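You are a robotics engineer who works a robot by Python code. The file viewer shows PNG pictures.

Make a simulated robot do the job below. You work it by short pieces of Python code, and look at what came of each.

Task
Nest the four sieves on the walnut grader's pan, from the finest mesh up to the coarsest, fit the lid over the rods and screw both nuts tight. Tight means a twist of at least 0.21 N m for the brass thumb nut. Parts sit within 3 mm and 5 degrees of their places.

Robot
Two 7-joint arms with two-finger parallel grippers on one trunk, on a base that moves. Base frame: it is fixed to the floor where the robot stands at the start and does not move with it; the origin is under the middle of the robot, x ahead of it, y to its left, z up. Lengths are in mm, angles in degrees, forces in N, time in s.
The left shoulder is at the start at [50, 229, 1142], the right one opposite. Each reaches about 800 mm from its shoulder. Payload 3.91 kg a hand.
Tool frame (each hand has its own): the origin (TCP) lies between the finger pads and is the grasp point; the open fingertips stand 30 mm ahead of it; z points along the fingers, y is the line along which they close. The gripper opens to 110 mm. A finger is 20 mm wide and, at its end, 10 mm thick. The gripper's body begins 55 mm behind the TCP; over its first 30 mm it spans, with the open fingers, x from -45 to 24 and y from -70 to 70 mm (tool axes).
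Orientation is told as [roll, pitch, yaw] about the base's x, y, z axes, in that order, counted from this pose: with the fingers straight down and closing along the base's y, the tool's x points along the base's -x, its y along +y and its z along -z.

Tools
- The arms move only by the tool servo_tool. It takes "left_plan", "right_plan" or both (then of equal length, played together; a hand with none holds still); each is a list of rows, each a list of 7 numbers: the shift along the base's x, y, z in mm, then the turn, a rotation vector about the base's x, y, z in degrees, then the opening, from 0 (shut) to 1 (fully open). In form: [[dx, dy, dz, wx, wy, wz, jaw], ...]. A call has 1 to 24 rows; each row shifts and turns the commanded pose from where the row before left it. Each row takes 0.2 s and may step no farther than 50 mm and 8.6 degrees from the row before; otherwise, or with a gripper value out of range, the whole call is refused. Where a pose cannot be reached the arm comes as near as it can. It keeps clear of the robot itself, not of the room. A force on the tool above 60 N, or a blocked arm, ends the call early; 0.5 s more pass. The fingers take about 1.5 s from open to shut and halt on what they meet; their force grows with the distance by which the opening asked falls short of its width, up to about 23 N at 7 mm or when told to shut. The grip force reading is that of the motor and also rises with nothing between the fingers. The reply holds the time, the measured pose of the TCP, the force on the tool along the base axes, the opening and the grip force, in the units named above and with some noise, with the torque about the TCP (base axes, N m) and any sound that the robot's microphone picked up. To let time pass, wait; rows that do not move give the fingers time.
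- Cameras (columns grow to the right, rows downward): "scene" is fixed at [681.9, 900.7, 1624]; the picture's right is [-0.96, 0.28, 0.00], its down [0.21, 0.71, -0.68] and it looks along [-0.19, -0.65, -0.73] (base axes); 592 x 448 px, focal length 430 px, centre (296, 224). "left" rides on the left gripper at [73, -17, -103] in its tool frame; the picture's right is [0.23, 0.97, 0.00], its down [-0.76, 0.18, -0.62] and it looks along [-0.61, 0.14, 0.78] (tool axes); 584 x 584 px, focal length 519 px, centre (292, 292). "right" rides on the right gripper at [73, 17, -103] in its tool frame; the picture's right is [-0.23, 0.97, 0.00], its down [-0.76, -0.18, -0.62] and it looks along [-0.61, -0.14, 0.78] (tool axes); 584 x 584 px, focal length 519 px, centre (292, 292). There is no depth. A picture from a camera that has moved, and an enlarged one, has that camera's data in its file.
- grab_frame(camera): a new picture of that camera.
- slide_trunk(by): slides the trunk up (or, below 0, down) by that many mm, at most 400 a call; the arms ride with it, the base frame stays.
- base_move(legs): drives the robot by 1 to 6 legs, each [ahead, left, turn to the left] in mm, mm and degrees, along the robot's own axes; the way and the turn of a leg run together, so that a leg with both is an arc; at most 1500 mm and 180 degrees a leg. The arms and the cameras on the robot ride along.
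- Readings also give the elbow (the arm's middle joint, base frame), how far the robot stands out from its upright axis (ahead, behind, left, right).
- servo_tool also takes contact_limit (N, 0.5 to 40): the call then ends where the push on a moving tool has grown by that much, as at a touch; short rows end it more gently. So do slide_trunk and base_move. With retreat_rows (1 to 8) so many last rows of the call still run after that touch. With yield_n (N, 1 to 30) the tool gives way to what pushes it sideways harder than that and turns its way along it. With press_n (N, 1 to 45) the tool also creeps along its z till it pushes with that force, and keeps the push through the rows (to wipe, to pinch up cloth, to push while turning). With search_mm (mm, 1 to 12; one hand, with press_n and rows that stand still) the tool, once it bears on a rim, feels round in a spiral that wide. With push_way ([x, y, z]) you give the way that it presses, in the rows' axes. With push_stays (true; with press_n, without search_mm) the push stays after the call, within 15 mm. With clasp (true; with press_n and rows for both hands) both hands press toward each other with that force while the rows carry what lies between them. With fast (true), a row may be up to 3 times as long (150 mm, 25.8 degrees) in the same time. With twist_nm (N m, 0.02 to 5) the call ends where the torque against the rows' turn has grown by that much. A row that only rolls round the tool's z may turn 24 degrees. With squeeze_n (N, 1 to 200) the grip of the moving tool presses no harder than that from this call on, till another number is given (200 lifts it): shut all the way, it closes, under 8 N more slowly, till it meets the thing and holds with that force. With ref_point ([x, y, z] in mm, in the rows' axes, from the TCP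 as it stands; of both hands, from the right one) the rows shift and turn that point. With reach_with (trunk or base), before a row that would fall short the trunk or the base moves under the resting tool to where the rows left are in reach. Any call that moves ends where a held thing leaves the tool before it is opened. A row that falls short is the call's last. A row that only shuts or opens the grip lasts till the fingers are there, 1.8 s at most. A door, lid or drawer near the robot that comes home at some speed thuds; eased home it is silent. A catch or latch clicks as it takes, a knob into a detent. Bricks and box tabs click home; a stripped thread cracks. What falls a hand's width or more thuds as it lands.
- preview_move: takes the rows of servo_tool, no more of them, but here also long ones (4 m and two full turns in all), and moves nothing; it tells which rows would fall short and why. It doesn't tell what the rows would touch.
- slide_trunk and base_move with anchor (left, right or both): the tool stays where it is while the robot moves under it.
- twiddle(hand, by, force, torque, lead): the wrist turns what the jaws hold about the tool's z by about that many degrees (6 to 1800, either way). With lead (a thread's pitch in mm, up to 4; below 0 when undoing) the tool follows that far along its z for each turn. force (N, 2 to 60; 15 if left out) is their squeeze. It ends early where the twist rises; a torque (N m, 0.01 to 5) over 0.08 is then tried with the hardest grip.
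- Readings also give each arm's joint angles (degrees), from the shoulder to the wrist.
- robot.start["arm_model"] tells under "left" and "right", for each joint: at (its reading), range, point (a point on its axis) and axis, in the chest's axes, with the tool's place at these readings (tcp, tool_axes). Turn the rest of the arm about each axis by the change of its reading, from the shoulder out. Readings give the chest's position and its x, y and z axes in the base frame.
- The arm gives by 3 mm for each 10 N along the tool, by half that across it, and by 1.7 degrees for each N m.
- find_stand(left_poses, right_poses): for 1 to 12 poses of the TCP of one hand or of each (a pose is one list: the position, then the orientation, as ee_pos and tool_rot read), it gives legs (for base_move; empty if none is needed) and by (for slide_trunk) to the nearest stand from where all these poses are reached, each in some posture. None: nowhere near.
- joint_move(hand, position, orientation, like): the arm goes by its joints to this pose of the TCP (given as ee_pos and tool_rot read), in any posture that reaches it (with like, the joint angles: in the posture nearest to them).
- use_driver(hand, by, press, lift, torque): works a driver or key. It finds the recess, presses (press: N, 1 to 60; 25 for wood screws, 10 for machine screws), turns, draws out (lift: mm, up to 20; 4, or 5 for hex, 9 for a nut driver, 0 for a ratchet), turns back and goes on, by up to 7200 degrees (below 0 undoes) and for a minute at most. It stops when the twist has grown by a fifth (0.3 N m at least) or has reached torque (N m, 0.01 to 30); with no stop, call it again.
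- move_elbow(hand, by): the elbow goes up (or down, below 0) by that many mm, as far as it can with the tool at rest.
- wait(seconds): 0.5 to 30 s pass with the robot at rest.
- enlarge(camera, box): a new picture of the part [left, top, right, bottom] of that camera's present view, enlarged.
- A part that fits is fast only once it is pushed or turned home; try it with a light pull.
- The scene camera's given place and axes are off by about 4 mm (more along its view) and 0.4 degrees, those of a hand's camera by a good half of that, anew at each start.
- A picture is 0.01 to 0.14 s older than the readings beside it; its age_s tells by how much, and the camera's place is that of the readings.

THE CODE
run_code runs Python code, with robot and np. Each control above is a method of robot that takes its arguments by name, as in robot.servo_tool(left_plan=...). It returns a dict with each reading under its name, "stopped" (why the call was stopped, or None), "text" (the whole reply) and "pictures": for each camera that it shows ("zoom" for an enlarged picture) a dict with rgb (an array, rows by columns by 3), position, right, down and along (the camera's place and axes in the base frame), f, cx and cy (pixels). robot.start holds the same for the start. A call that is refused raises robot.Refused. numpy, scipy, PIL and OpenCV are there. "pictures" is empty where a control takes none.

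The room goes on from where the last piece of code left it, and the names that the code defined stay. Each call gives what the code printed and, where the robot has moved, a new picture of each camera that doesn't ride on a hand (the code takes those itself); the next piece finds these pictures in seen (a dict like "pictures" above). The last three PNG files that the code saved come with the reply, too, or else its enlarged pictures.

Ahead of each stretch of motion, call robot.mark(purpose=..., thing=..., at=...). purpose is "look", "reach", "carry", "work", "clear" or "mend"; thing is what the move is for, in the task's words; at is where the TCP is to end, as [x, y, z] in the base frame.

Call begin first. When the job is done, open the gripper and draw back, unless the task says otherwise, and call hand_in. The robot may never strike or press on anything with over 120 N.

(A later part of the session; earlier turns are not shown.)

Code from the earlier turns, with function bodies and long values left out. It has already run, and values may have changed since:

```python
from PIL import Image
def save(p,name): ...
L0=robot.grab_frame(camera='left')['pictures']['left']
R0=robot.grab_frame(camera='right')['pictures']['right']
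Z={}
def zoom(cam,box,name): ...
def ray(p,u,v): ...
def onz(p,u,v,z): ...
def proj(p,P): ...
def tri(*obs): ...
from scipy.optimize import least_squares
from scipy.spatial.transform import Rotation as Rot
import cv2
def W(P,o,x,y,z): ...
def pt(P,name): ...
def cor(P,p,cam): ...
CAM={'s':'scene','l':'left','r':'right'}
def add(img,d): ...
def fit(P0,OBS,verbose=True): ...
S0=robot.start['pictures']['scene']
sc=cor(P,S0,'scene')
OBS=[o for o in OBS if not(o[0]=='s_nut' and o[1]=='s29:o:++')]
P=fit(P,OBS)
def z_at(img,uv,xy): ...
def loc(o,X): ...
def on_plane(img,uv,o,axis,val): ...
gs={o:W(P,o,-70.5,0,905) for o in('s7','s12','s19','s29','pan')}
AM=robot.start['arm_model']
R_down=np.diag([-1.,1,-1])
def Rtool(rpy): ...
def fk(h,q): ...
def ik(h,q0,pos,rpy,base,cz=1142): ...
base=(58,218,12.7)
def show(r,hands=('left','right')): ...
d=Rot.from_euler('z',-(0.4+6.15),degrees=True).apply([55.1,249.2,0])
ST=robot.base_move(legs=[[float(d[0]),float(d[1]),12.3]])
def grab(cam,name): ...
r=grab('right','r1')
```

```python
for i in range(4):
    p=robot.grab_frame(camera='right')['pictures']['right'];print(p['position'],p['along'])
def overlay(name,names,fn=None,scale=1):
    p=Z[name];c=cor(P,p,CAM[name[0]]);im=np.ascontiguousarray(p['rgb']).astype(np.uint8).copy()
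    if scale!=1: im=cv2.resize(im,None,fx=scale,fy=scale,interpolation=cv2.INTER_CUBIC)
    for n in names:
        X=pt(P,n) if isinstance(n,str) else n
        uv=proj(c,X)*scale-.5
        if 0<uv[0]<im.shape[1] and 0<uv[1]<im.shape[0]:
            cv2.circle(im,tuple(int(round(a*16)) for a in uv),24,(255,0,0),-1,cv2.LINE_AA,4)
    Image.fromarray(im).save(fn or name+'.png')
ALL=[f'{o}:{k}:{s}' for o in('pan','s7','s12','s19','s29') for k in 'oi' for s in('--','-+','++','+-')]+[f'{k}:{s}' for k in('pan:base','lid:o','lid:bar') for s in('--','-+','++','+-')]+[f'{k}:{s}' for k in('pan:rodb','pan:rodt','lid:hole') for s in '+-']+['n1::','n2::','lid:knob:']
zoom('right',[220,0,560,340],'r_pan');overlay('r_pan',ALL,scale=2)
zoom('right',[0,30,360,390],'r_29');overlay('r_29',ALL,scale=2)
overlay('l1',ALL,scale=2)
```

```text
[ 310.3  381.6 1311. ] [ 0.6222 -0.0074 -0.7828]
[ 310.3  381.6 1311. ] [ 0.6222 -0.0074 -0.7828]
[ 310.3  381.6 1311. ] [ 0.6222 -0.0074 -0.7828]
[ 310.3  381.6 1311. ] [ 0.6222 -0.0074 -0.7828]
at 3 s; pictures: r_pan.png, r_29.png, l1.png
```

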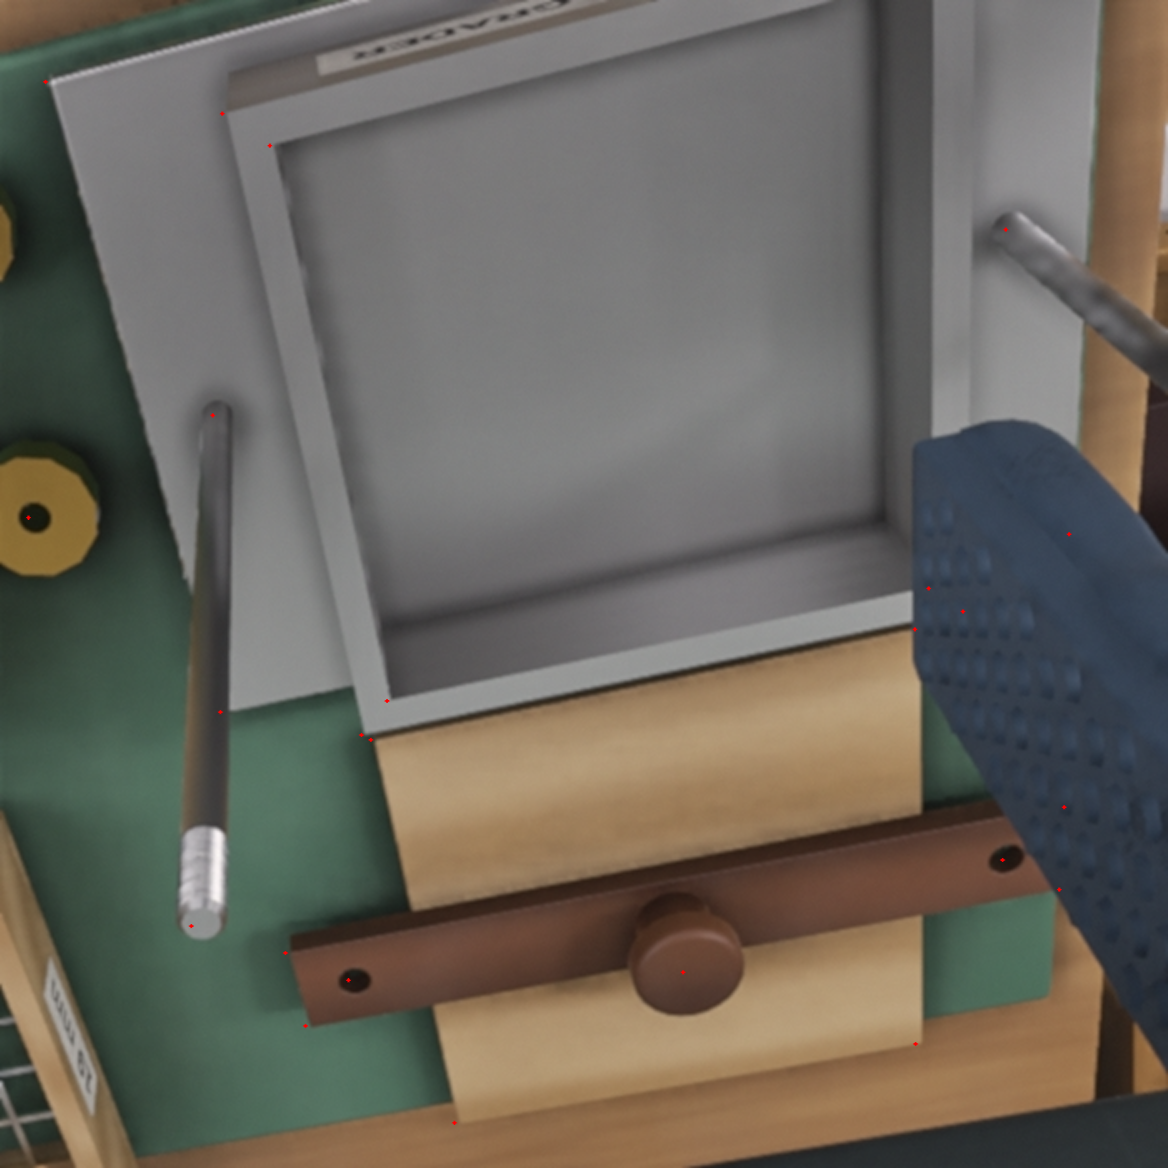

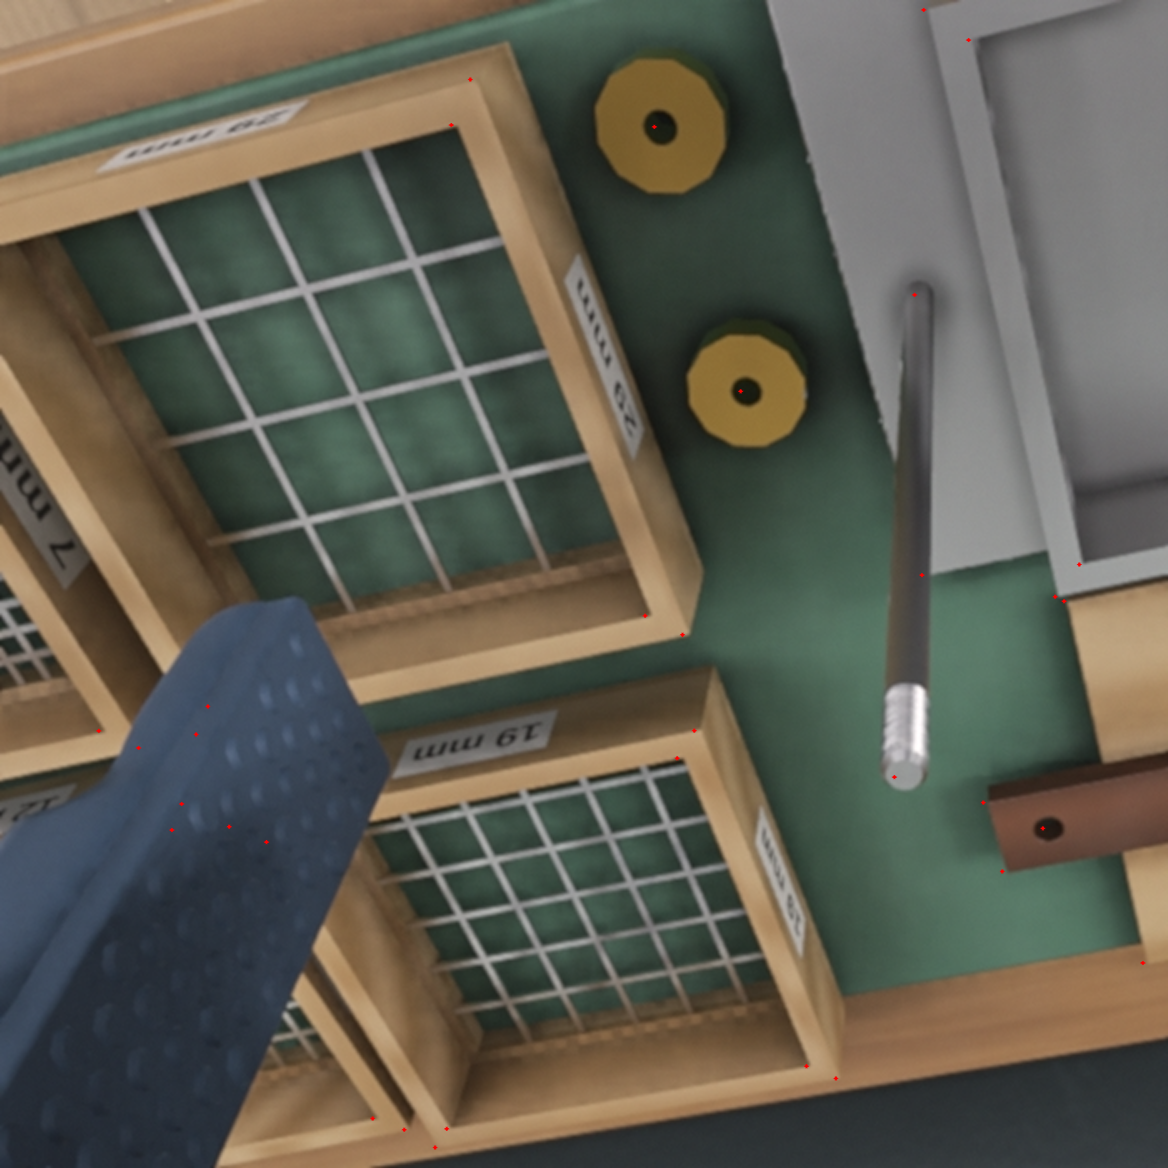

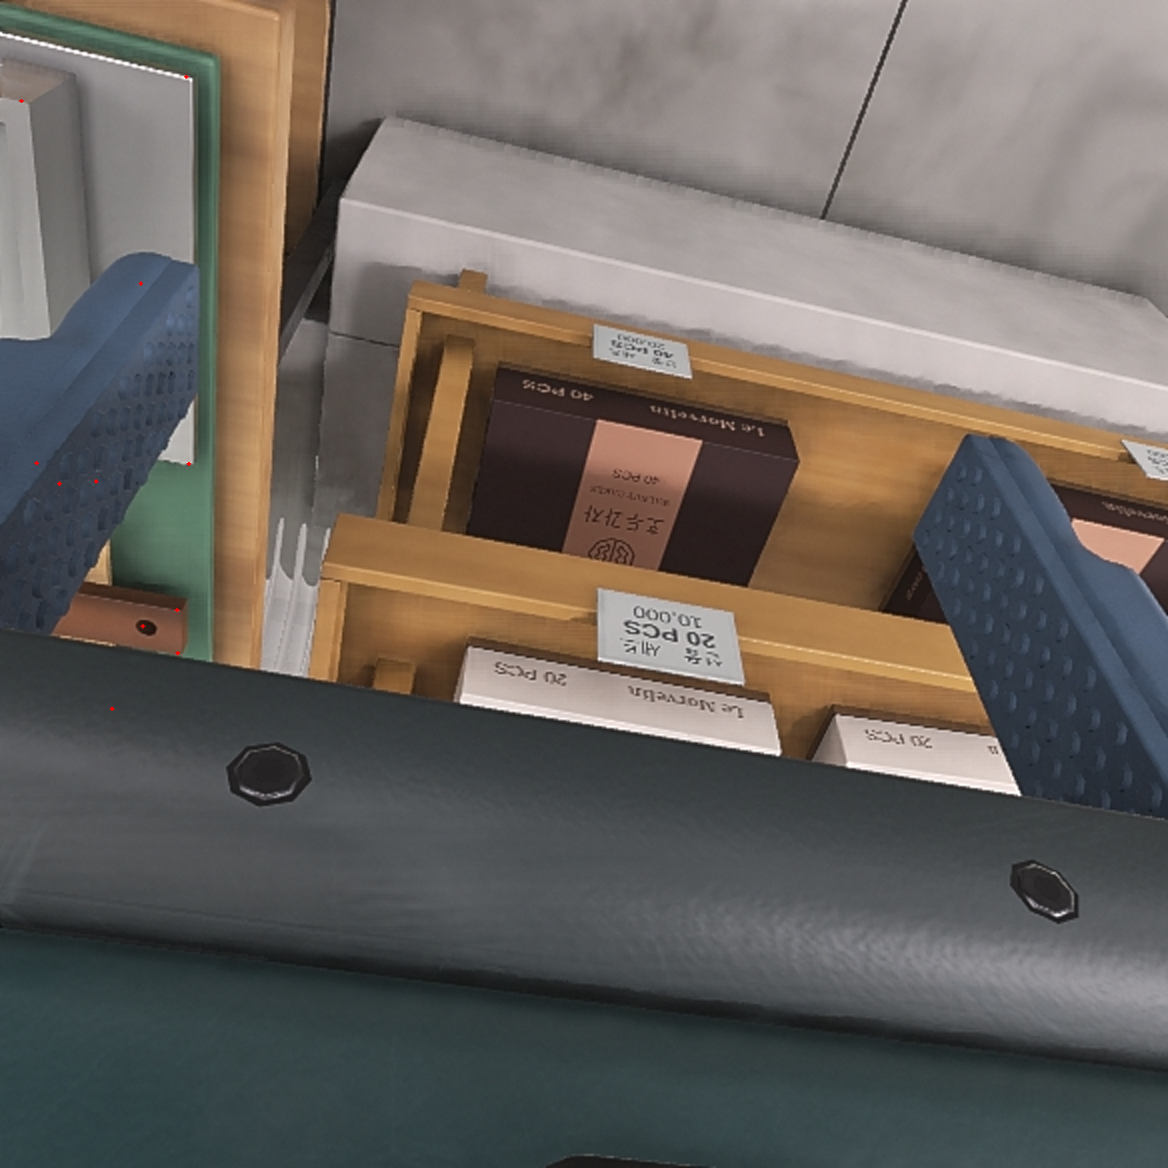

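```python
def add2(img,d): add(img,{k:((u+.5)/2-.5,(v+.5)/2-.5) for k,(u,v) in d.items()})
add2('r_pan',{'pan:base:--':(50,81),'pan:o:--':(227,112),'pan:i:--':(275,145),'pan:i:+-':(391,698),'pan:o:+-':(365,734),'pan:rodb:-':(218,416),'pan:rodb:+':(1010,229),'pan:rodt:-':(202,923),'n2::':(35,517),'lid:hole:-':(354,980),'lid:hole:+':(1006,858),'lid:knob:':(687,969),'lid:o:+-':(459,1123),'lid:o:++':(922,1043),'lid:bar:--':(291,952),'lid:bar:+-':(310,1026)})
add2('r_29',{'n1::':(660,127),'s29:o:-+':(477,78),'s29:i:-+':(458,125),'s29:i:++':(651,614),'s29:o:++':(689,634),'s19:o:-+':(699,730),'s19:i:-+':(683,757),'s19:i:++':(811,1064),'s19:i:+-':(453,1128),'s12:i:++':(378,1117),'s7:i:++':(106,731)})
add2('l1',{'pan:base:-+':(192,77),'pan:base:++':(194,464),'lid:hole:+':(147,627),'pan:o:-+':(27,102)})
def shot(p): return 'sh'+'_'.join(f'{a:.1f}' for a in p['position'])
def cor(P,p,cam):
    A=np.array([p['right'],p['down'],p['along']],float).T
    U,_,Vt=np.linalg.svd(A);A=U@Vt
    e=np.array([P[f'{cam}{k}']+P.get(shot(p)+f'|{k}',0) for k in range(6)])
    q=dict(p); q['position']=np.array(p['position'],float)+A@e[:3]
    B=A@Rot.from_rotvec(np.radians(e[3:])).as_matrix()
    q['right'],q['down'],q['along']=B.T; return q
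PRI={}
def fit(P0,OBS,verbose=True):
    P0=dict(P0)
    for img,_,_ in OBS:
        if img[0]!='s':
            for k in range(6): P0.setdefault(shot(Z[img])+f'|{k}',0.)
    keys=list(P0);sh=[k for k in keys if k[:2]=='sh']
    def res(x):
        P=dict(zip(keys,x));out=[];cs={}
        for img,n,uv in OBS:
            if img not in cs: cs[img]=cor(P,Z[img],CAM[img[0]])
            out+=list((proj(cs[img],pt(P,n))-(np.array(uv)+0.5))/0.9)
        for c,sp,sr in (('scene',4,.4),('left',2.2,.22),('right',2.2,.22)):
            out+=[P[f'{c}{k}']/(sp*(1.5 if k==2 else 1)/1.4) for k in range(3)]+[P[f'{c}{k}']/(sr/1.4) for k in range(3,6)]
        out+=[P[k]/(0.5 if int(k[-1])<3 else 0.06) for k in sh]
        out+=[(P[k]-m)/s for k,(m,s) in PRI.items()]
        return np.array(out)
    so=least_squares(res,[P0[k] for k in keys],loss='soft_l1',f_scale=2)
    sd=np.sqrt(np.diag(np.linalg.pinv(so.jac.T@so.jac)))
    if verbose:
        print('rms',np.sqrt(np.mean(so.fun**2)))
        print(', '.join(f'{k}={v:.2f}±{s:.2f}' for k,v,s in zip(keys,so.x,sd) if k[:2]!='sh'))
        for i,o in enumerate(OBS):
            e=so.fun[2*i:2*i+2]
            if np.abs(e).max()>3: print(o,e.round(1))
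    return dict(zip(keys,so.x))
P=fit(P,OBS)
# commanded poses
CMD={'right':[np.array([384.7,380.7,1209.0]),Rtool([0,0,12.4])],'left':[np.array([273.4,681.4,1162.2]),Rtool([0,-0.05,12.5])]}
JAW={'right':1.,'left':1.}
from scipy.interpolate import make_interp_spline
def path(h,pts,rpy=None,jaw=None,step=42,rstep=8,n=None,blend=30,rot_span=(0,1)):
    p0,R0=CMD[h];pts=[p0]+[np.array(p,float) for p in pts]
    dense=[pts[0]]
    for i in range(1,len(pts)-1):
        a,b,c=pts[i-1],pts[i],pts[i+1];la,lc=np.linalg.norm(a-b),np.linalg.norm(c-b)
        A=b+(a-b)/la*min(blend,la*.5);C=b+(c-b)/lc*min(blend,lc*.5)
        for t in np.linspace(0,1,12): dense.append((1-t)**2*A+2*t*(1-t)*b+t*t*C)
    dense.append(pts[-1]);dense=np.array(dense);s=np.r_[0,np.cumsum(np.linalg.norm(np.diff(dense,axis=0),axis=1)+1e-9)]
    rv=np.zeros(3) if rpy is None else np.degrees(Rot.from_matrix((Rtool(rpy) if np.ndim(rpy)==1 else rpy)@R0.T).as_rotvec())
    def prof(n):
        w=np.minimum(1,np.minimum(np.arange(n)+.8,np.arange(n)[::-1]+.8)/2.4);return np.r_[0,np.cumsum(w)]/w.sum()
    def rp(t): return np.clip((t-rot_span[0])/(rot_span[1]-rot_span[0]),0,1)
    if n is None:
        n=1
        while np.diff(prof(n)).max()*s[-1]>step or np.diff(rp(prof(n))).max()*np.linalg.norm(rv)>rstep: n+=1
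    t=prof(n);X=np.stack([np.interp(t*s[-1],s,dense[:,k]) for k in range(3)],1);dr=np.diff(rp(t))
    j=JAW[h] if jaw is None else jaw
    return [[*map(float,X[i+1]-X[i]),*map(float,rv*dr[i]),float(j)] for i in range(n)]
def run(plans,**kw):
    global ST
    ST=robot.servo_tool(**{h+'_plan':p for h,p in plans.items()},**kw)
    for h,p in plans.items():
        JAW[h]=p[-1][6]
        if ST['stopped'] or any(k in kw for k in('press_n','yield_n')):
            CMD[h]=[np.array(ST[h+'_ee_pos'],float),Rtool(ST[h+'_tool_rot'])]
        else:
            for row in p: CMD[h]=[CMD[h][0]+row[:3],Rot.from_rotvec(np.radians(row[3:6])).as_matrix()@CMD[h][1]]
    show(ST,list(plans));print('cmd',{h:CMD[h][0].round(1) for h in plans})
    ex=[l for l in ST['text'].split('\n') if not l.startswith(('left_','right_','clock','trunk travel','robot x','stands','chest'))]
    if ex: print(ex)
    return ST
def hold(jaw,n=1): return [[0,0,0,0,0,0,float(jaw)]]*n
wall=(P['a']+P['b'])/2
g=W(P,'s7',-wall,0,P['zs']+60)
pl=path('right',[[430,200,1190],g+[0,0,70],g],[0,0,P['s7_t']-90],jaw=0.36,blend=70)
print(len(pl),robot.preview_move(right_plan=pl)['text'])
```

```text
rms 0.7590694193189922
a=74.85±0.18, b=66.67±0.16, zs=902.11±1.76, zp=908.77±1.72, zb=868.01±1.79, bx=82.10±0.24, by=114.37±0.30, ry=96.08±0.25, zr=1086.18±1.54, pan_x=450.76±1.42, pan_y=466.75±1.22, pan_t=12.70±0.09, s7_x=535.36±1.67, s7_y=52.69±1.46, s7_t=12.60±0.12, s12_x=703.61±1.93, s12_y=94.55±1.54, s12_t=14.23±0.18, s19_x=677.45±1.81, s19_y=250.54±1.38, s19_t=13.09±0.12, s29_x=498.18±1.53, s29_y=217.30±1.28, s29_t=12.48±0.10, lid_x=620.29±1.67, lid_y=504.55±1.37, lid_t=12.59±0.11, la=74.58±0.24, zl=870.87±1.85, barx=14.52±0.20, bary=112.57±0.33, zbar=881.05±1.79, zk=905.19±1.85, n1_x=426.38±1.43, n1_y=310.46±1.22, n2_x=494.46±1.52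, n2_y=325.72±1.25, zn=876.92±1.81, scene0=-1.34±1.78, scene1=-0.91±1.67, scene2=-8.17±2.20, scene3=0.28±0.07, scene4=0.27±0.08, scene5=0.15±0.07, left0=-0.46±1.14, left1=-1.01±1.23, left2=-0.60±1.51, left3=0.00±0.10, left4=-0.03±0.10, left5=-0.13±0.09, right0=0.48±1.16, right1=-0.33±1.20, right2=0.48±1.54, right3=0.14±0.08, right4=0.02±0.09, right5=-0.01±0.08
('s_7', 's29:o:--', (424, 224)) [-3.8 -1.2]
('s_12', 's19:o:++', (251, 387)) [-3.8  1.5]
14 every row is in reach
at 3 s; pictures: scene
```

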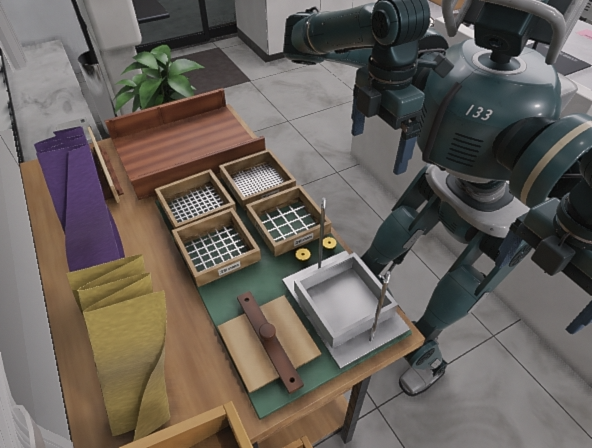

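```python
robot.mark(purpose='reach',thing='7 mm sieve',at=list(map(float,W(P,'s7',-wall,0,P['zs']+5))))
run({'right':pl})
grab('right','r2');overlay('r2',ALL,scale=2)
```

```text
stopped: None clock 6.2
right ee_pos=[465.9, 37.1, 962.9] tool_rot=[-0.1, -0.2, -77.7] ft_force=[0.6, -0.6, 0.0] ft_torque=[-0.03, 0.02, 0.03] grip_width=39.6 gripper_force=0.1 joint angles=[106.3, 73.5, -105.9, 126.2, -86.5, 87.2, -38.0] elbow=[317.4, -224.6, 1166.0]
cmd {'right': array([466.3,  37.3, 962.1])}
["right joints allow a turn about the tool's z of: [210.0, -130.0]"]
at 6 s; pictures: scene, r2.png
```

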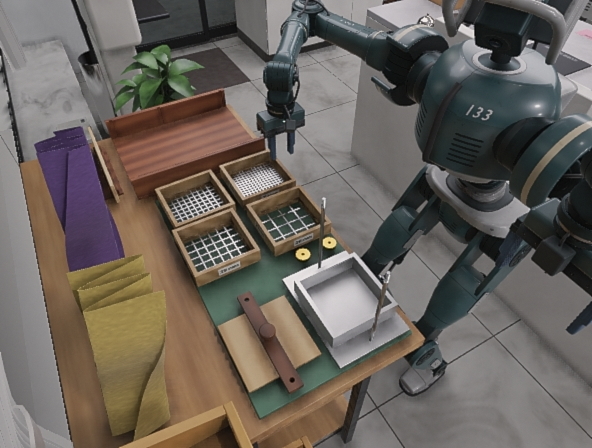

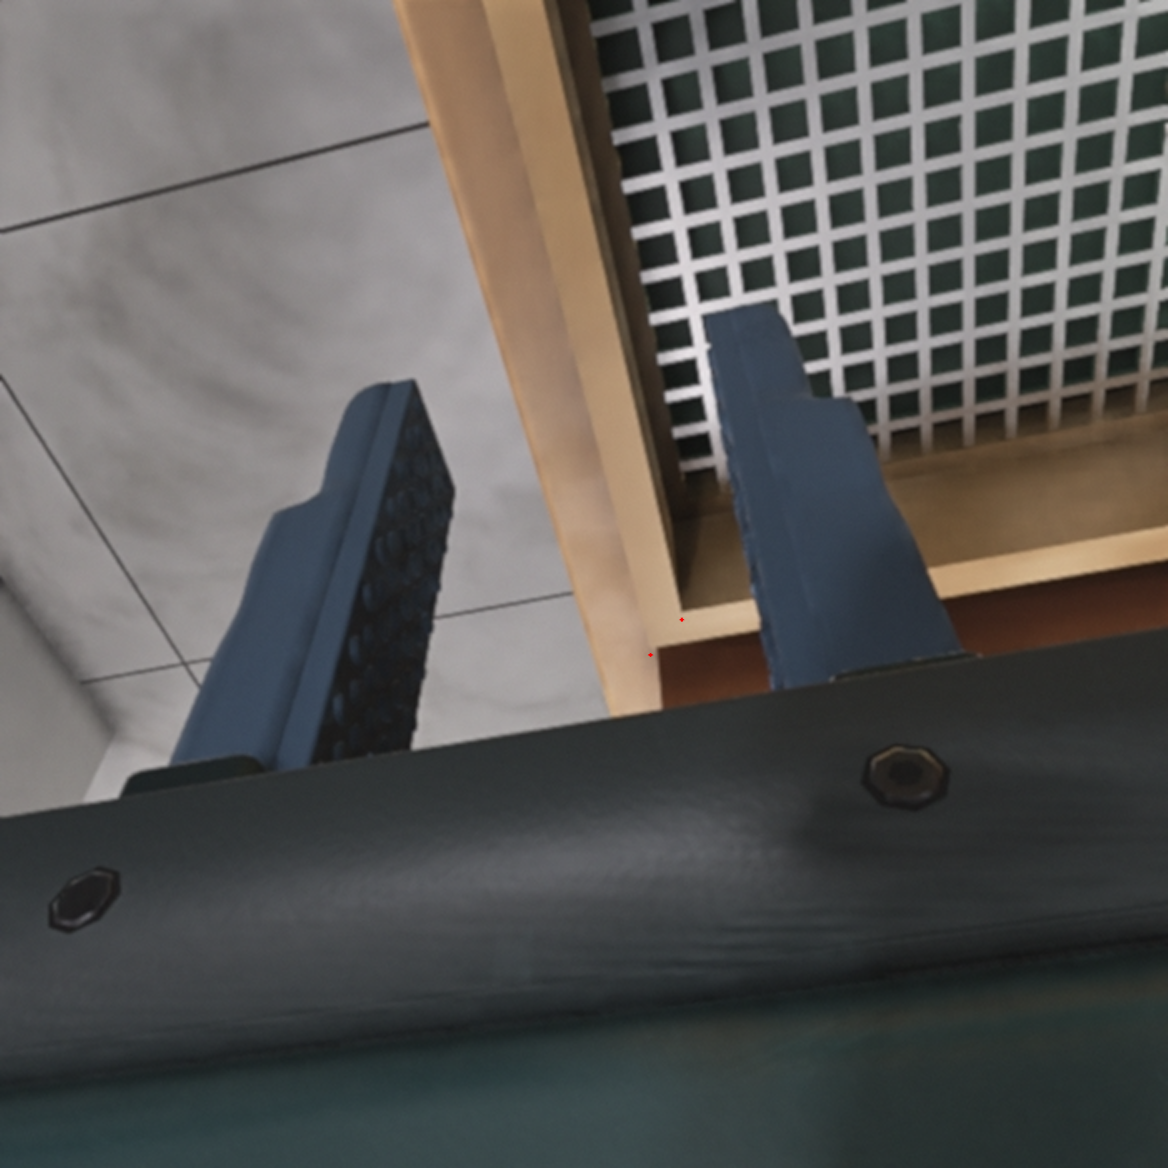

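```python
def toolcam(p,h):
    s=1 if h=='right' else -1;az=np.radians(13.1)*s;ti=np.radians(38.55)
    al=np.array([-np.sin(ti)*np.cos(az),-np.sin(ti)*np.sin(az),np.cos(ti)]);ri=np.array([-np.sin(az),np.cos(az),0])
    q=dict(p);q.update(position=np.array([73.05,17*s,-103.]),right=ri,along=al,down=np.cross(al,ri));return q
for p,h,rot,pos in[(R0,'right',[0,0,0],[347.7,55.3,1208.6]),(Z['r1'],'right',[0,-.1,12.4],[384.7,380.7,1210.3]),(Z['r2'],'right',ST['right_tool_rot'],ST['right_ee_pos']),(L0,'left',[0,0,.1],[303.4,372.1,1162.8]),(Z['l1'],'left',[0,-.1,12.5],[273.4,681.4,1161.8])]:
    R=Rtool(rot);print(h,(R.T@(p['position']-pos)).round(1),(R.T@p['along']).round(4),(R.T@p['right']).round(4))
print(toolcam(R0,'right')['along'],toolcam(R0,'right')['right'],toolcam(R0,'right')['down'])
def crop(p,box,k,fn,pts=()):
    im=np.asarray(p['rgb']).astype(np.uint8)[box[1]:box[3],box[0]:box[2]]
    im=cv2.resize(im,None,fx=k,fy=k,interpolation=cv2.INTER_CUBIC)
    for uv in pts:
        uv=(np.array(uv)-box[:2])*k-.5;cv2.circle(im,tuple(int(round(a*16)) for a in uv),24,(255,0,0),-1,cv2.LINE_AA,4)
    Image.fromarray(im).save(fn)
def tips(p,h,w): return [proj(cor(P,toolcam(p,h),h),[x,y*w/2,30]) for x in(10,-10) for y in(1,-1)]
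crop(Z['r2'],[150,130,430,290],4,'a.png',tips(Z['r2'],'right',39.6))
crop(R0,[0,100,584,320],2,'b.png',tips(R0,'right',110))
```

```text
right [  72.9   17.7 -103.8] [-0.6059 -0.1409  0.783 ] [-0.2283  0.9736 -0.0014]
right [  72.3   16.9 -100.8] [-0.6047 -0.1408  0.7839] [-2.261e-01  9.741e-01  6.000e-04]
right [  73.5   16.1 -103.4] [-0.6055 -0.1407  0.7835] [-2.264e-01  9.740e-01 -1.000e-04]
left [  73.2  -16.3 -103.1] [-0.6077  0.1408  0.7816] [0.227  0.9739 0.0011]
left [  72.7  -17.7 -103.8] [-0.6057  0.1417  0.783 ] [ 2.274e-01  9.739e-01 -4.000e-04]
[-0.60697925 -0.1412485   0.78206461] [-0.22665131  0.97397597  0.        ] [-0.76171214 -0.17725597 -0.62319735]
at 6 s; pictures: a.png, b.png
```

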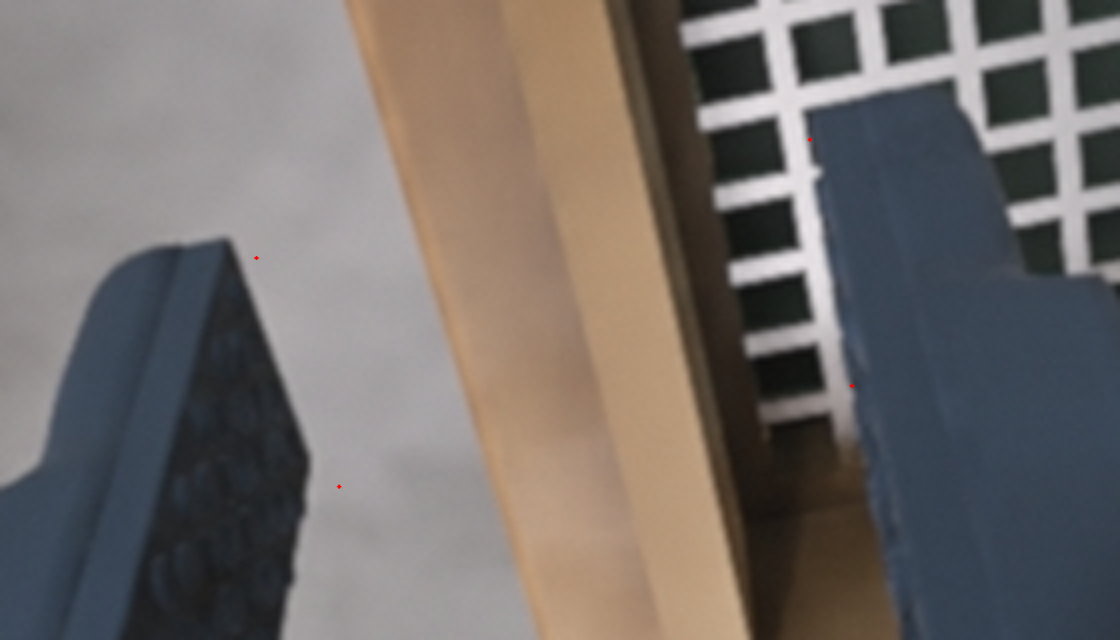

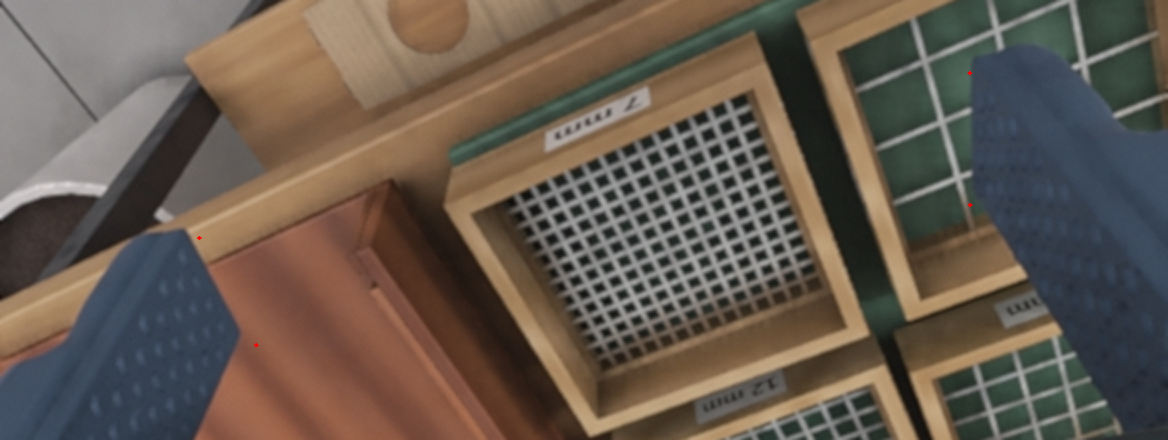

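```python
def toolcam(p,h):
    s=1 if h=='right' else -1;az=np.radians(13.11)*s;ti=np.radians(38.5)
    al=np.array([-np.sin(ti)*np.cos(az),-np.sin(ti)*np.sin(az),np.cos(ti)]);ri=np.array([-np.sin(az),np.cos(az),0])
    q=dict(p);q.update(position=np.array([73.0,17*s,-103.]),right=ri,along=al,down=np.cross(al,ri));return q
pt0=pt
def pt(P,name):
    if name[0]=='f':
        o,w,sg=name.split(':'); s=[1 if c=='+' else -1 for c in sg]
        return np.array([s[0]*P['fx'],s[1]*(float(w)/2+P['fy']),P['fz']])
    return pt0(P,name)
P.update(fx=10,fy=0.5,fz=30);PRI.update(fx=(10,.5),fy=(0.3,1),fz=(30,.5),a=(75,.3))
Z['rt0']=toolcam(R0,'right');Z['rt2']=toolcam(Z['r2'],'right');Z['lt0']=toolcam(L0,'left')
for n in('rt0','lt0'):
    for k in range(6): P[shot(Z[n])+f'|{k}']=0.;PRI[shot(Z[n])+f'|{k}']=(0,.2 if k<3 else .03)
def addc(img,box,k,d): add(img,{n:((u+.5)/k-.5+box[0],(v+.5)/k-.5+box[1]) for n,(u,v) in d.items()})
addc('rt2',[150,130],4,{'f:39.6:+-':(229,236),'f:39.6:--':(311,460),'f:39.6:++':(805,111)})
addc('rt0',[0,100],2,{'f:110:+-':(186,229),'f:110:--':(240,332),'f:110:++':(973,57),'f:110:-+':(973,191)})
add2('r2',{'s7:i:--':(681,611),'s7:o:--':(650,648)})
crop(Z['l1'],[20,110,140,220],6,'a.png',tips(L0,'left',110))
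crop(Z['l1'],[420,190,540,300],6,'b.png',tips(L0,'left',110))
```

```text
at 6 s; pictures: a.png, b.png
```

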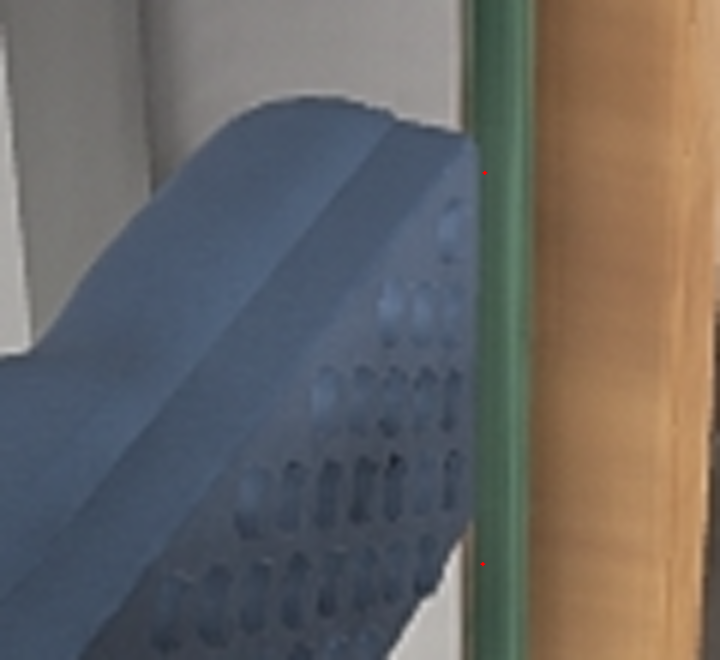

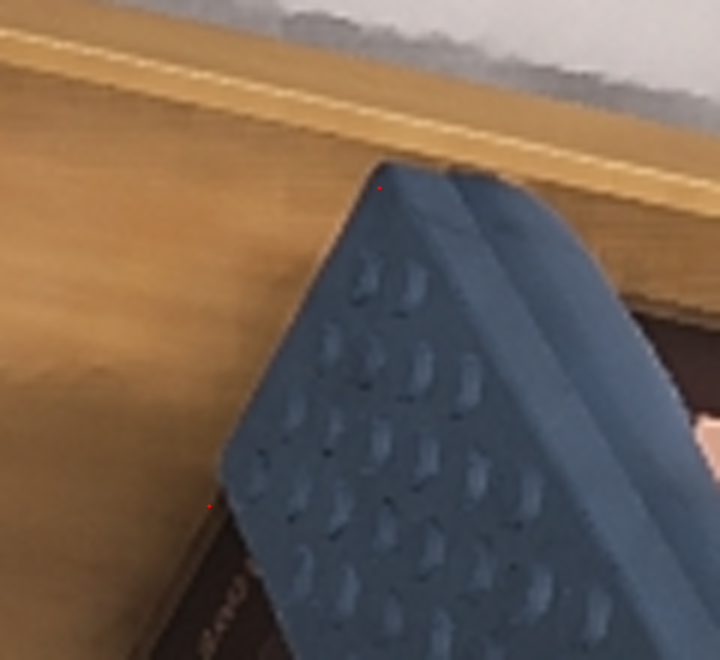

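```python
addc('lt0',[20,110],6,{'f:110:+-':(478,133),'f:110:--':(474,520)})
addc('lt0',[420,190],6,{'f:110:++':(380,157),'f:110:-+':(217,470)})
def pt(P,name):
    if name[0]=='f':
        o,w,sg=name.split(':'); s=[1 if c=='+' else -1 for c in sg]
        return np.array([s[0]*P['fx']+P['f0'],s[1]*(float(w)/2+P['fy']),P['fz']])
    return pt0(P,name)
def fit(P0,OBS,verbose=True):
    P0=dict(P0)
    for img,_,_ in OBS:
        if img[0]!='s':
            for k in range(6): P0.setdefault(shot(Z[img])+f'|{k}',0.)
    keys=list(P0);sh=[k for k in keys if k[:2]=='sh']
    def res(x):
        P=dict(zip(keys,x));out=[];cs={}
        for img,n,uv in OBS:
            if img not in cs: cs[img]=cor(P,Z[img],CAM[img[0]])
            if '|' in n:
                a,b=[proj(cs[img],pt(P,m)) for m in n.split('|')];t=(b-a)/np.linalg.norm(b-a);e=np.array(uv)+.5-a
                out+=[(t[0]*e[1]-t[1]*e[0])/.9,0]
            else: out+=list((proj(cs[img],pt(P,n))-(np.array(uv)+0.5))/0.9)
        for c,sp,sr in (('scene',4,.4),('left',2.2,.22),('right',2.2,.22)):
            out+=[P[f'{c}{k}']/(sp*(1.5 if k==2 else 1)/1.4) for k in range(3)]+[P[f'{c}{k}']/(sr/1.4) for k in range(3,6)]
        out+=[P[k]/(0.5 if int(k[-1])<3 else 0.06) for k in sh]
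        out+=[(P[k]-m)/s for k,(m,s) in PRI.items()]
        return np.array(out)
    so=least_squares(res,[P0[k] for k in keys],loss='soft_l1',f_scale=2)
    sd=np.sqrt(np.diag(np.linalg.pinv(so.jac.T@so.jac)))
    if verbose:
        print('rms',np.sqrt(np.mean(so.fun**2)))
        print(', '.join(f'{k}={v:.2f}±{s:.2f}' for k,v,s in zip(keys,so.x,sd) if k[:2]!='sh'))
        for i,o in enumerate(OBS):
            e=so.fun[2*i:2*i+2]
            if np.abs(e).max()>3: print(o,e.round(1))
    return dict(zip(keys,so.x))
add2('r2',{'s7:i:--|s7:i:-+':(544,2),'s7:o:--|s7:o:-+':(481,2)})
P['f0']=0;PRI['f0']=(0,1.5);PRI['fz']=(30,1)
P=fit(P,OBS)
print(W(P,'s7',-wall,0,P['zs']+5))
```

```text
rms 0.7360542675889515
a=74.84±0.13, b=66.65±0.12, zs=902.22±1.22, zp=909.03±1.18, zb=868.21±1.24, bx=82.11±0.20, by=114.39±0.24, ry=96.07±0.19, zr=1086.39±1.09, pan_x=451.37±0.66, pan_y=467.40±0.47, pan_t=12.76±0.08, s7_x=536.47±0.58, s7_y=53.51±0.68, s7_t=12.60±0.10, s12_x=704.62±0.81, s12_y=95.52±0.78, s12_t=14.29±0.17, s19_x=678.32±0.76, s19_y=251.42±0.60, s19_t=13.16±0.10, s29_x=499.13±0.57, s29_y=217.98±0.50, s29_t=12.56±0.08, lid_x=620.84±0.82, lid_y=505.36±0.62, lid_t=12.66±0.09, la=74.57±0.21, zl=871.00±1.32, barx=14.52±0.20, bary=112.58±0.28, zbar=881.23±1.25, zk=905.31±1.37, n1_x=427.18±0.60, n1_y=311.05±0.47, n2_x=495.24±0.66, n2_y=326.40±0.49, zn=877.05±1.26, scene0=-1.17±1.35, scene1=-0.58±1.27, scene2=-8.84±1.53, scene3=0.27±0.06, scene4=0.23±0.07, scene5=0.10±0.06, left0=-0.40±0.38, left1=0.07±0.73, left2=-1.20±0.87, left3=0.04±0.09, left4=0.03±0.09, left5=-0.16±0.07, right0=1.19±0.35, right1=0.44±0.71, right2=1.65±0.89, right3=0.14±0.08, right4=0.06±0.08, right5=-0.06±0.07, fx=9.74±0.10, fy=0.66±0.24, fz=30.38±0.85, f0=0.87±0.64
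('s_7', 's7:o:-+', (401, 199)) [0.4 3.1]
('s_7', 's29:o:--', (424, 224)) [-4.  -1.2]
('s_12', 's19:o:++', (251, 387)) [-3.8  1.5]
[467.41760205  38.07126391 907.22348942]
at 6 s; pictures: none, as the robot has not moved
```

```python
wall=(P['a']+P['b'])/2;GD=6
g=W(P,'s7',-wall,0,P['zs']+GD)
run({'right':path('right',[g],[0,0,P['s7_t']-90+0.1],jaw=0.25,step=22)+hold(0)+hold(0)})
G7=(CMD['right'][0].copy(),CMD['right'][1].copy())
grab('right','r3');overlay('r3',ALL,scale=2)
```

```text
stopped: None clock 8.3
right ee_pos=[467.6, 38.6, 908.7] tool_rot=[0.0, -0.1, -77.3] ft_force=[0.4, -0.6, -0.5] ft_torque=[0.0, 0.03, 0.03] grip_width=7.5 gripper_force=22.7 joint angles=[99.1, 72.5, -109.1, 125.4, -93.9, 80.0, -37.5] elbow=[324.5, -220.5, 1153.2]
cmd {'right': array([467.4,  38.1, 908.2])}
["right joints allow a turn about the tool's z of: [210.0, -130.0]"]
at 8 s; pictures: scene, r3.png
```

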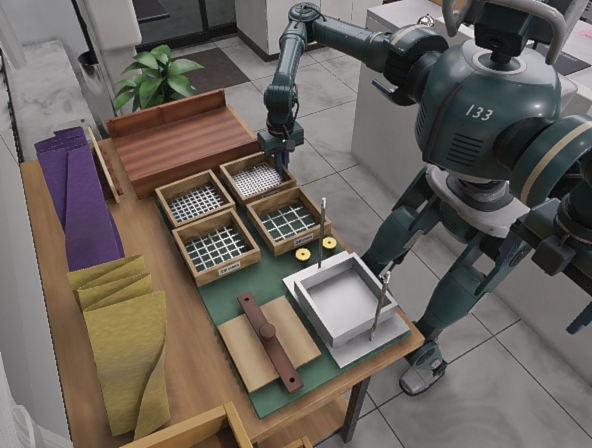

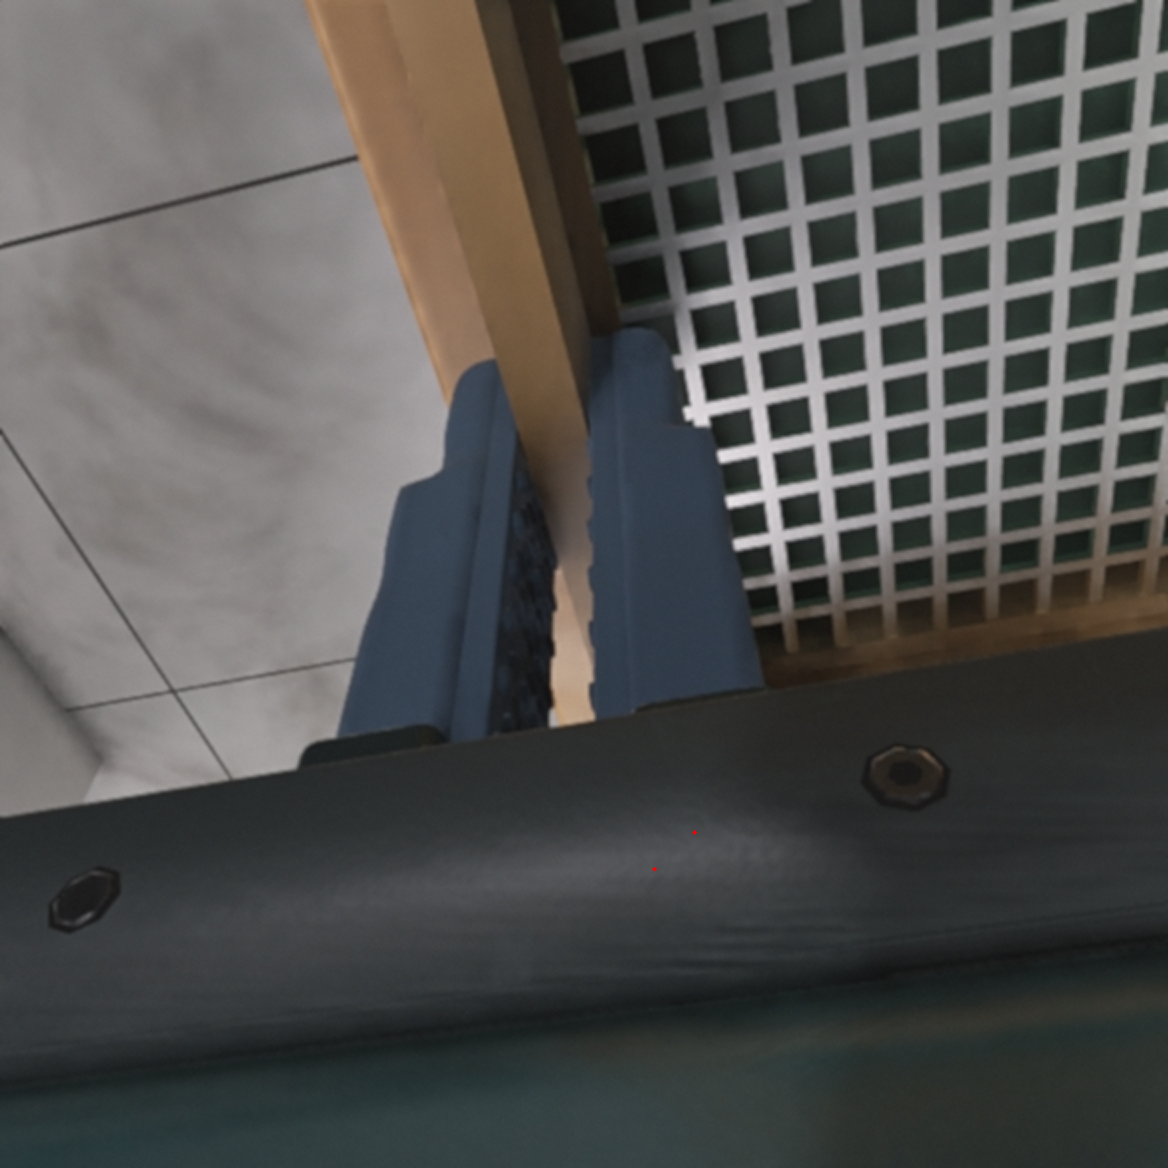

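```python
H=36.0
def place_pos(k,dz=0): return W(P,'pan',-wall,0,P['zp']+H*k+GD+dz)
robot.mark(purpose='carry',thing='7 mm sieve',at=list(map(float,place_pos(1))))
pl=path('right',[g+[0,0,120],W(P,'pan',-wall,-225,1165)],[0,0,P['pan_t']-90+.1],step=36,blend=55)
print(robot.preview_move(right_plan=pl)['text'])
run({'right':pl})
grab('right','r4')
def held(o,G,h='right',pose=None):
    p,R=pose or CMD[h]
    return [p+R@G[1].T@(X-G[0]) for X in [W(P,o,sx*P['a'],sy*P['a'],z) for sx in(-1,1) for sy in(-1,1) for z in(P['zs'],P['zs']-H)]]
hp=held('s7',G7);uv=proj(cor(P,S0,'scene'),np.array(hp));c=uv.mean(0)
zoom('scene',[int(c[0]-80),int(c[1]-60),int(c[0]+80),int(c[1]+60)],'s_h');overlay('s_h',hp,scale=2)
```

```text
every row is in reach
stopped: None clock 11.1
right ee_pos=[432.1, 232.8, 1165.5] tool_rot=[-0.4, -0.1, -77.3] ft_force=[-0.7, 0.2, -2.3] ft_torque=[-0.03, 0.16, -0.01] grip_width=7.5 gripper_force=23.2 joint angles=[125.1, 32.6, -90.9, 105.3, -56.2, 99.3, -15.0] elbow=[403.6, -57.0, 1296.3]
cmd {'right': array([ 432.1,  232.3, 1165. ])}
["right joints allow a turn about the tool's z of: [220.0, -160.0]"]
at 11 s; pictures: scene, r4.png, s_h.png
```

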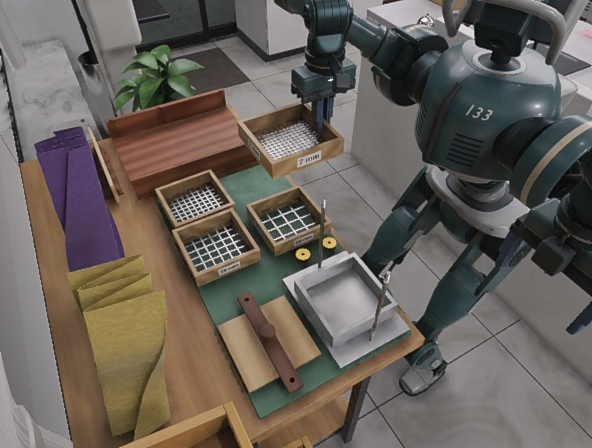

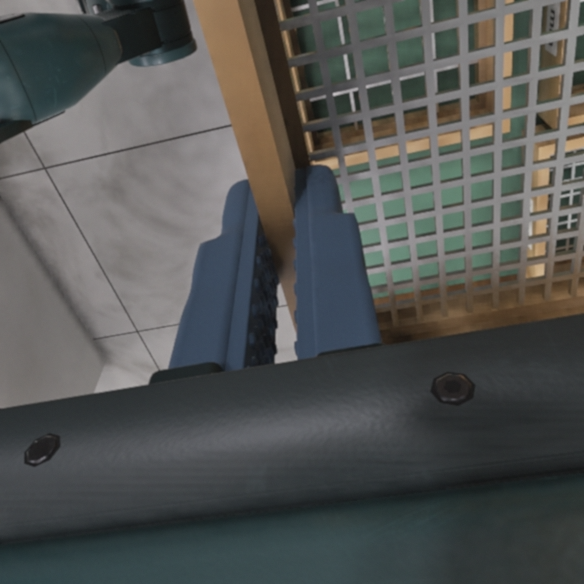

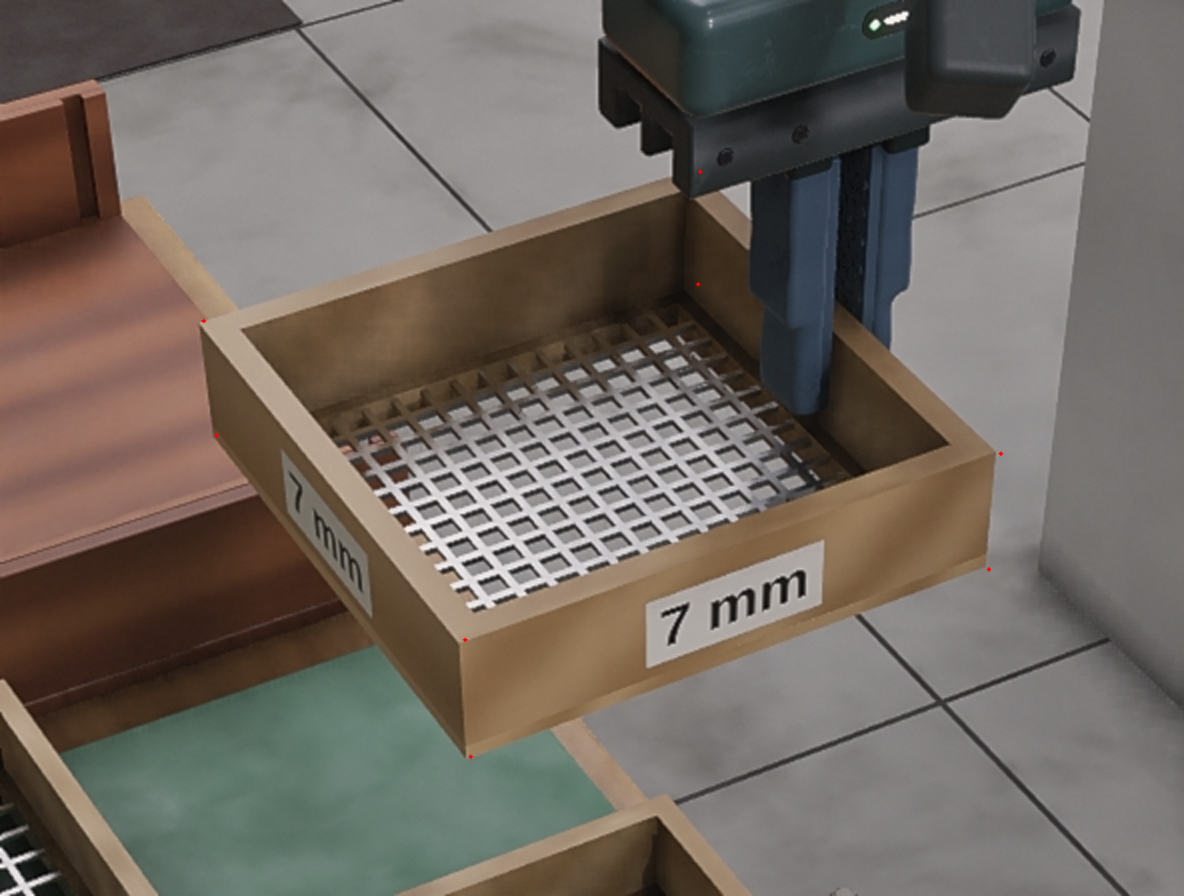

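```python
t=place_pos(1,14)
pl=path('right',[[t[0],t[1],1175],t],[0.4,0.1,P['pan_t']-90+.15],step=36,blend=45)
print(len(pl),robot.preview_move(right_plan=pl)['text'])
X=CMD['right'][0].copy()
for row in pl: X=X+row[:3];print(loc('pan',X).round(),end=' ')
print(ik('right',np.array(ST['right_joint angles']),t,[0,0,-77],(56.9,252.7,12.4)))
run({'right':pl})
grab('right','r5')
zoom('scene',[280,215,420,355],'s_h');overlay('s_h',held('s7',G7)+[n for n in ALL if n.startswith('pan')],scale=2)
zoom('left',[0,0,180,180],'l_h');overlay('l_h',held('s7',G7)+[n for n in ALL if n.startswith('pan')])
```

```text
14 every row is in reach
[ -71. -214. 1166.] [ -71. -188. 1167.] [ -71. -154. 1168.] [ -71. -119. 1170.] [ -71.  -85. 1171.] [ -71.  -51. 1173.] [ -71.  -17. 1168.] [-7.100e+01 -1.000e+00  1.139e+03] [ -71.    0. 1105.] [ -71.    0. 1071.] [ -71.    0. 1036.] [ -71.    0. 1002.] [-71.   0. 976.] [-71.   0. 965.] (array([ 1.05614767e+02, -7.60501913e+00, -1.02889707e+02,  8.67842899e+01,
       -7.32402968e+01,  7.64567938e+01,  1.57507783e-02]), np.float64(0.005426932241503385), array([ 429.77134248,  161.94313221, 1219.69792882]))
stopped: None clock 14.5
right ee_pos=[382.0, 452.1, 964.8] tool_rot=[0.6, 0.2, -76.9] ft_force=[0.0, 0.0, -2.4] ft_torque=[-0.02, 0.16, -0.02] grip_width=7.5 gripper_force=23.1 joint angles=[108.7, -8.3, -105.7, 87.2, -70.3, 73.2, -0.6] elbow=[421.5, 161.1, 1232.3]
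cmd {'right': array([382.4, 451.8, 965. ])}
["right joints allow a turn about the tool's z of: [180.0, -170.0]"]
at 14 s; pictures: scene, r5.png, s_h.png, l_h.png
```

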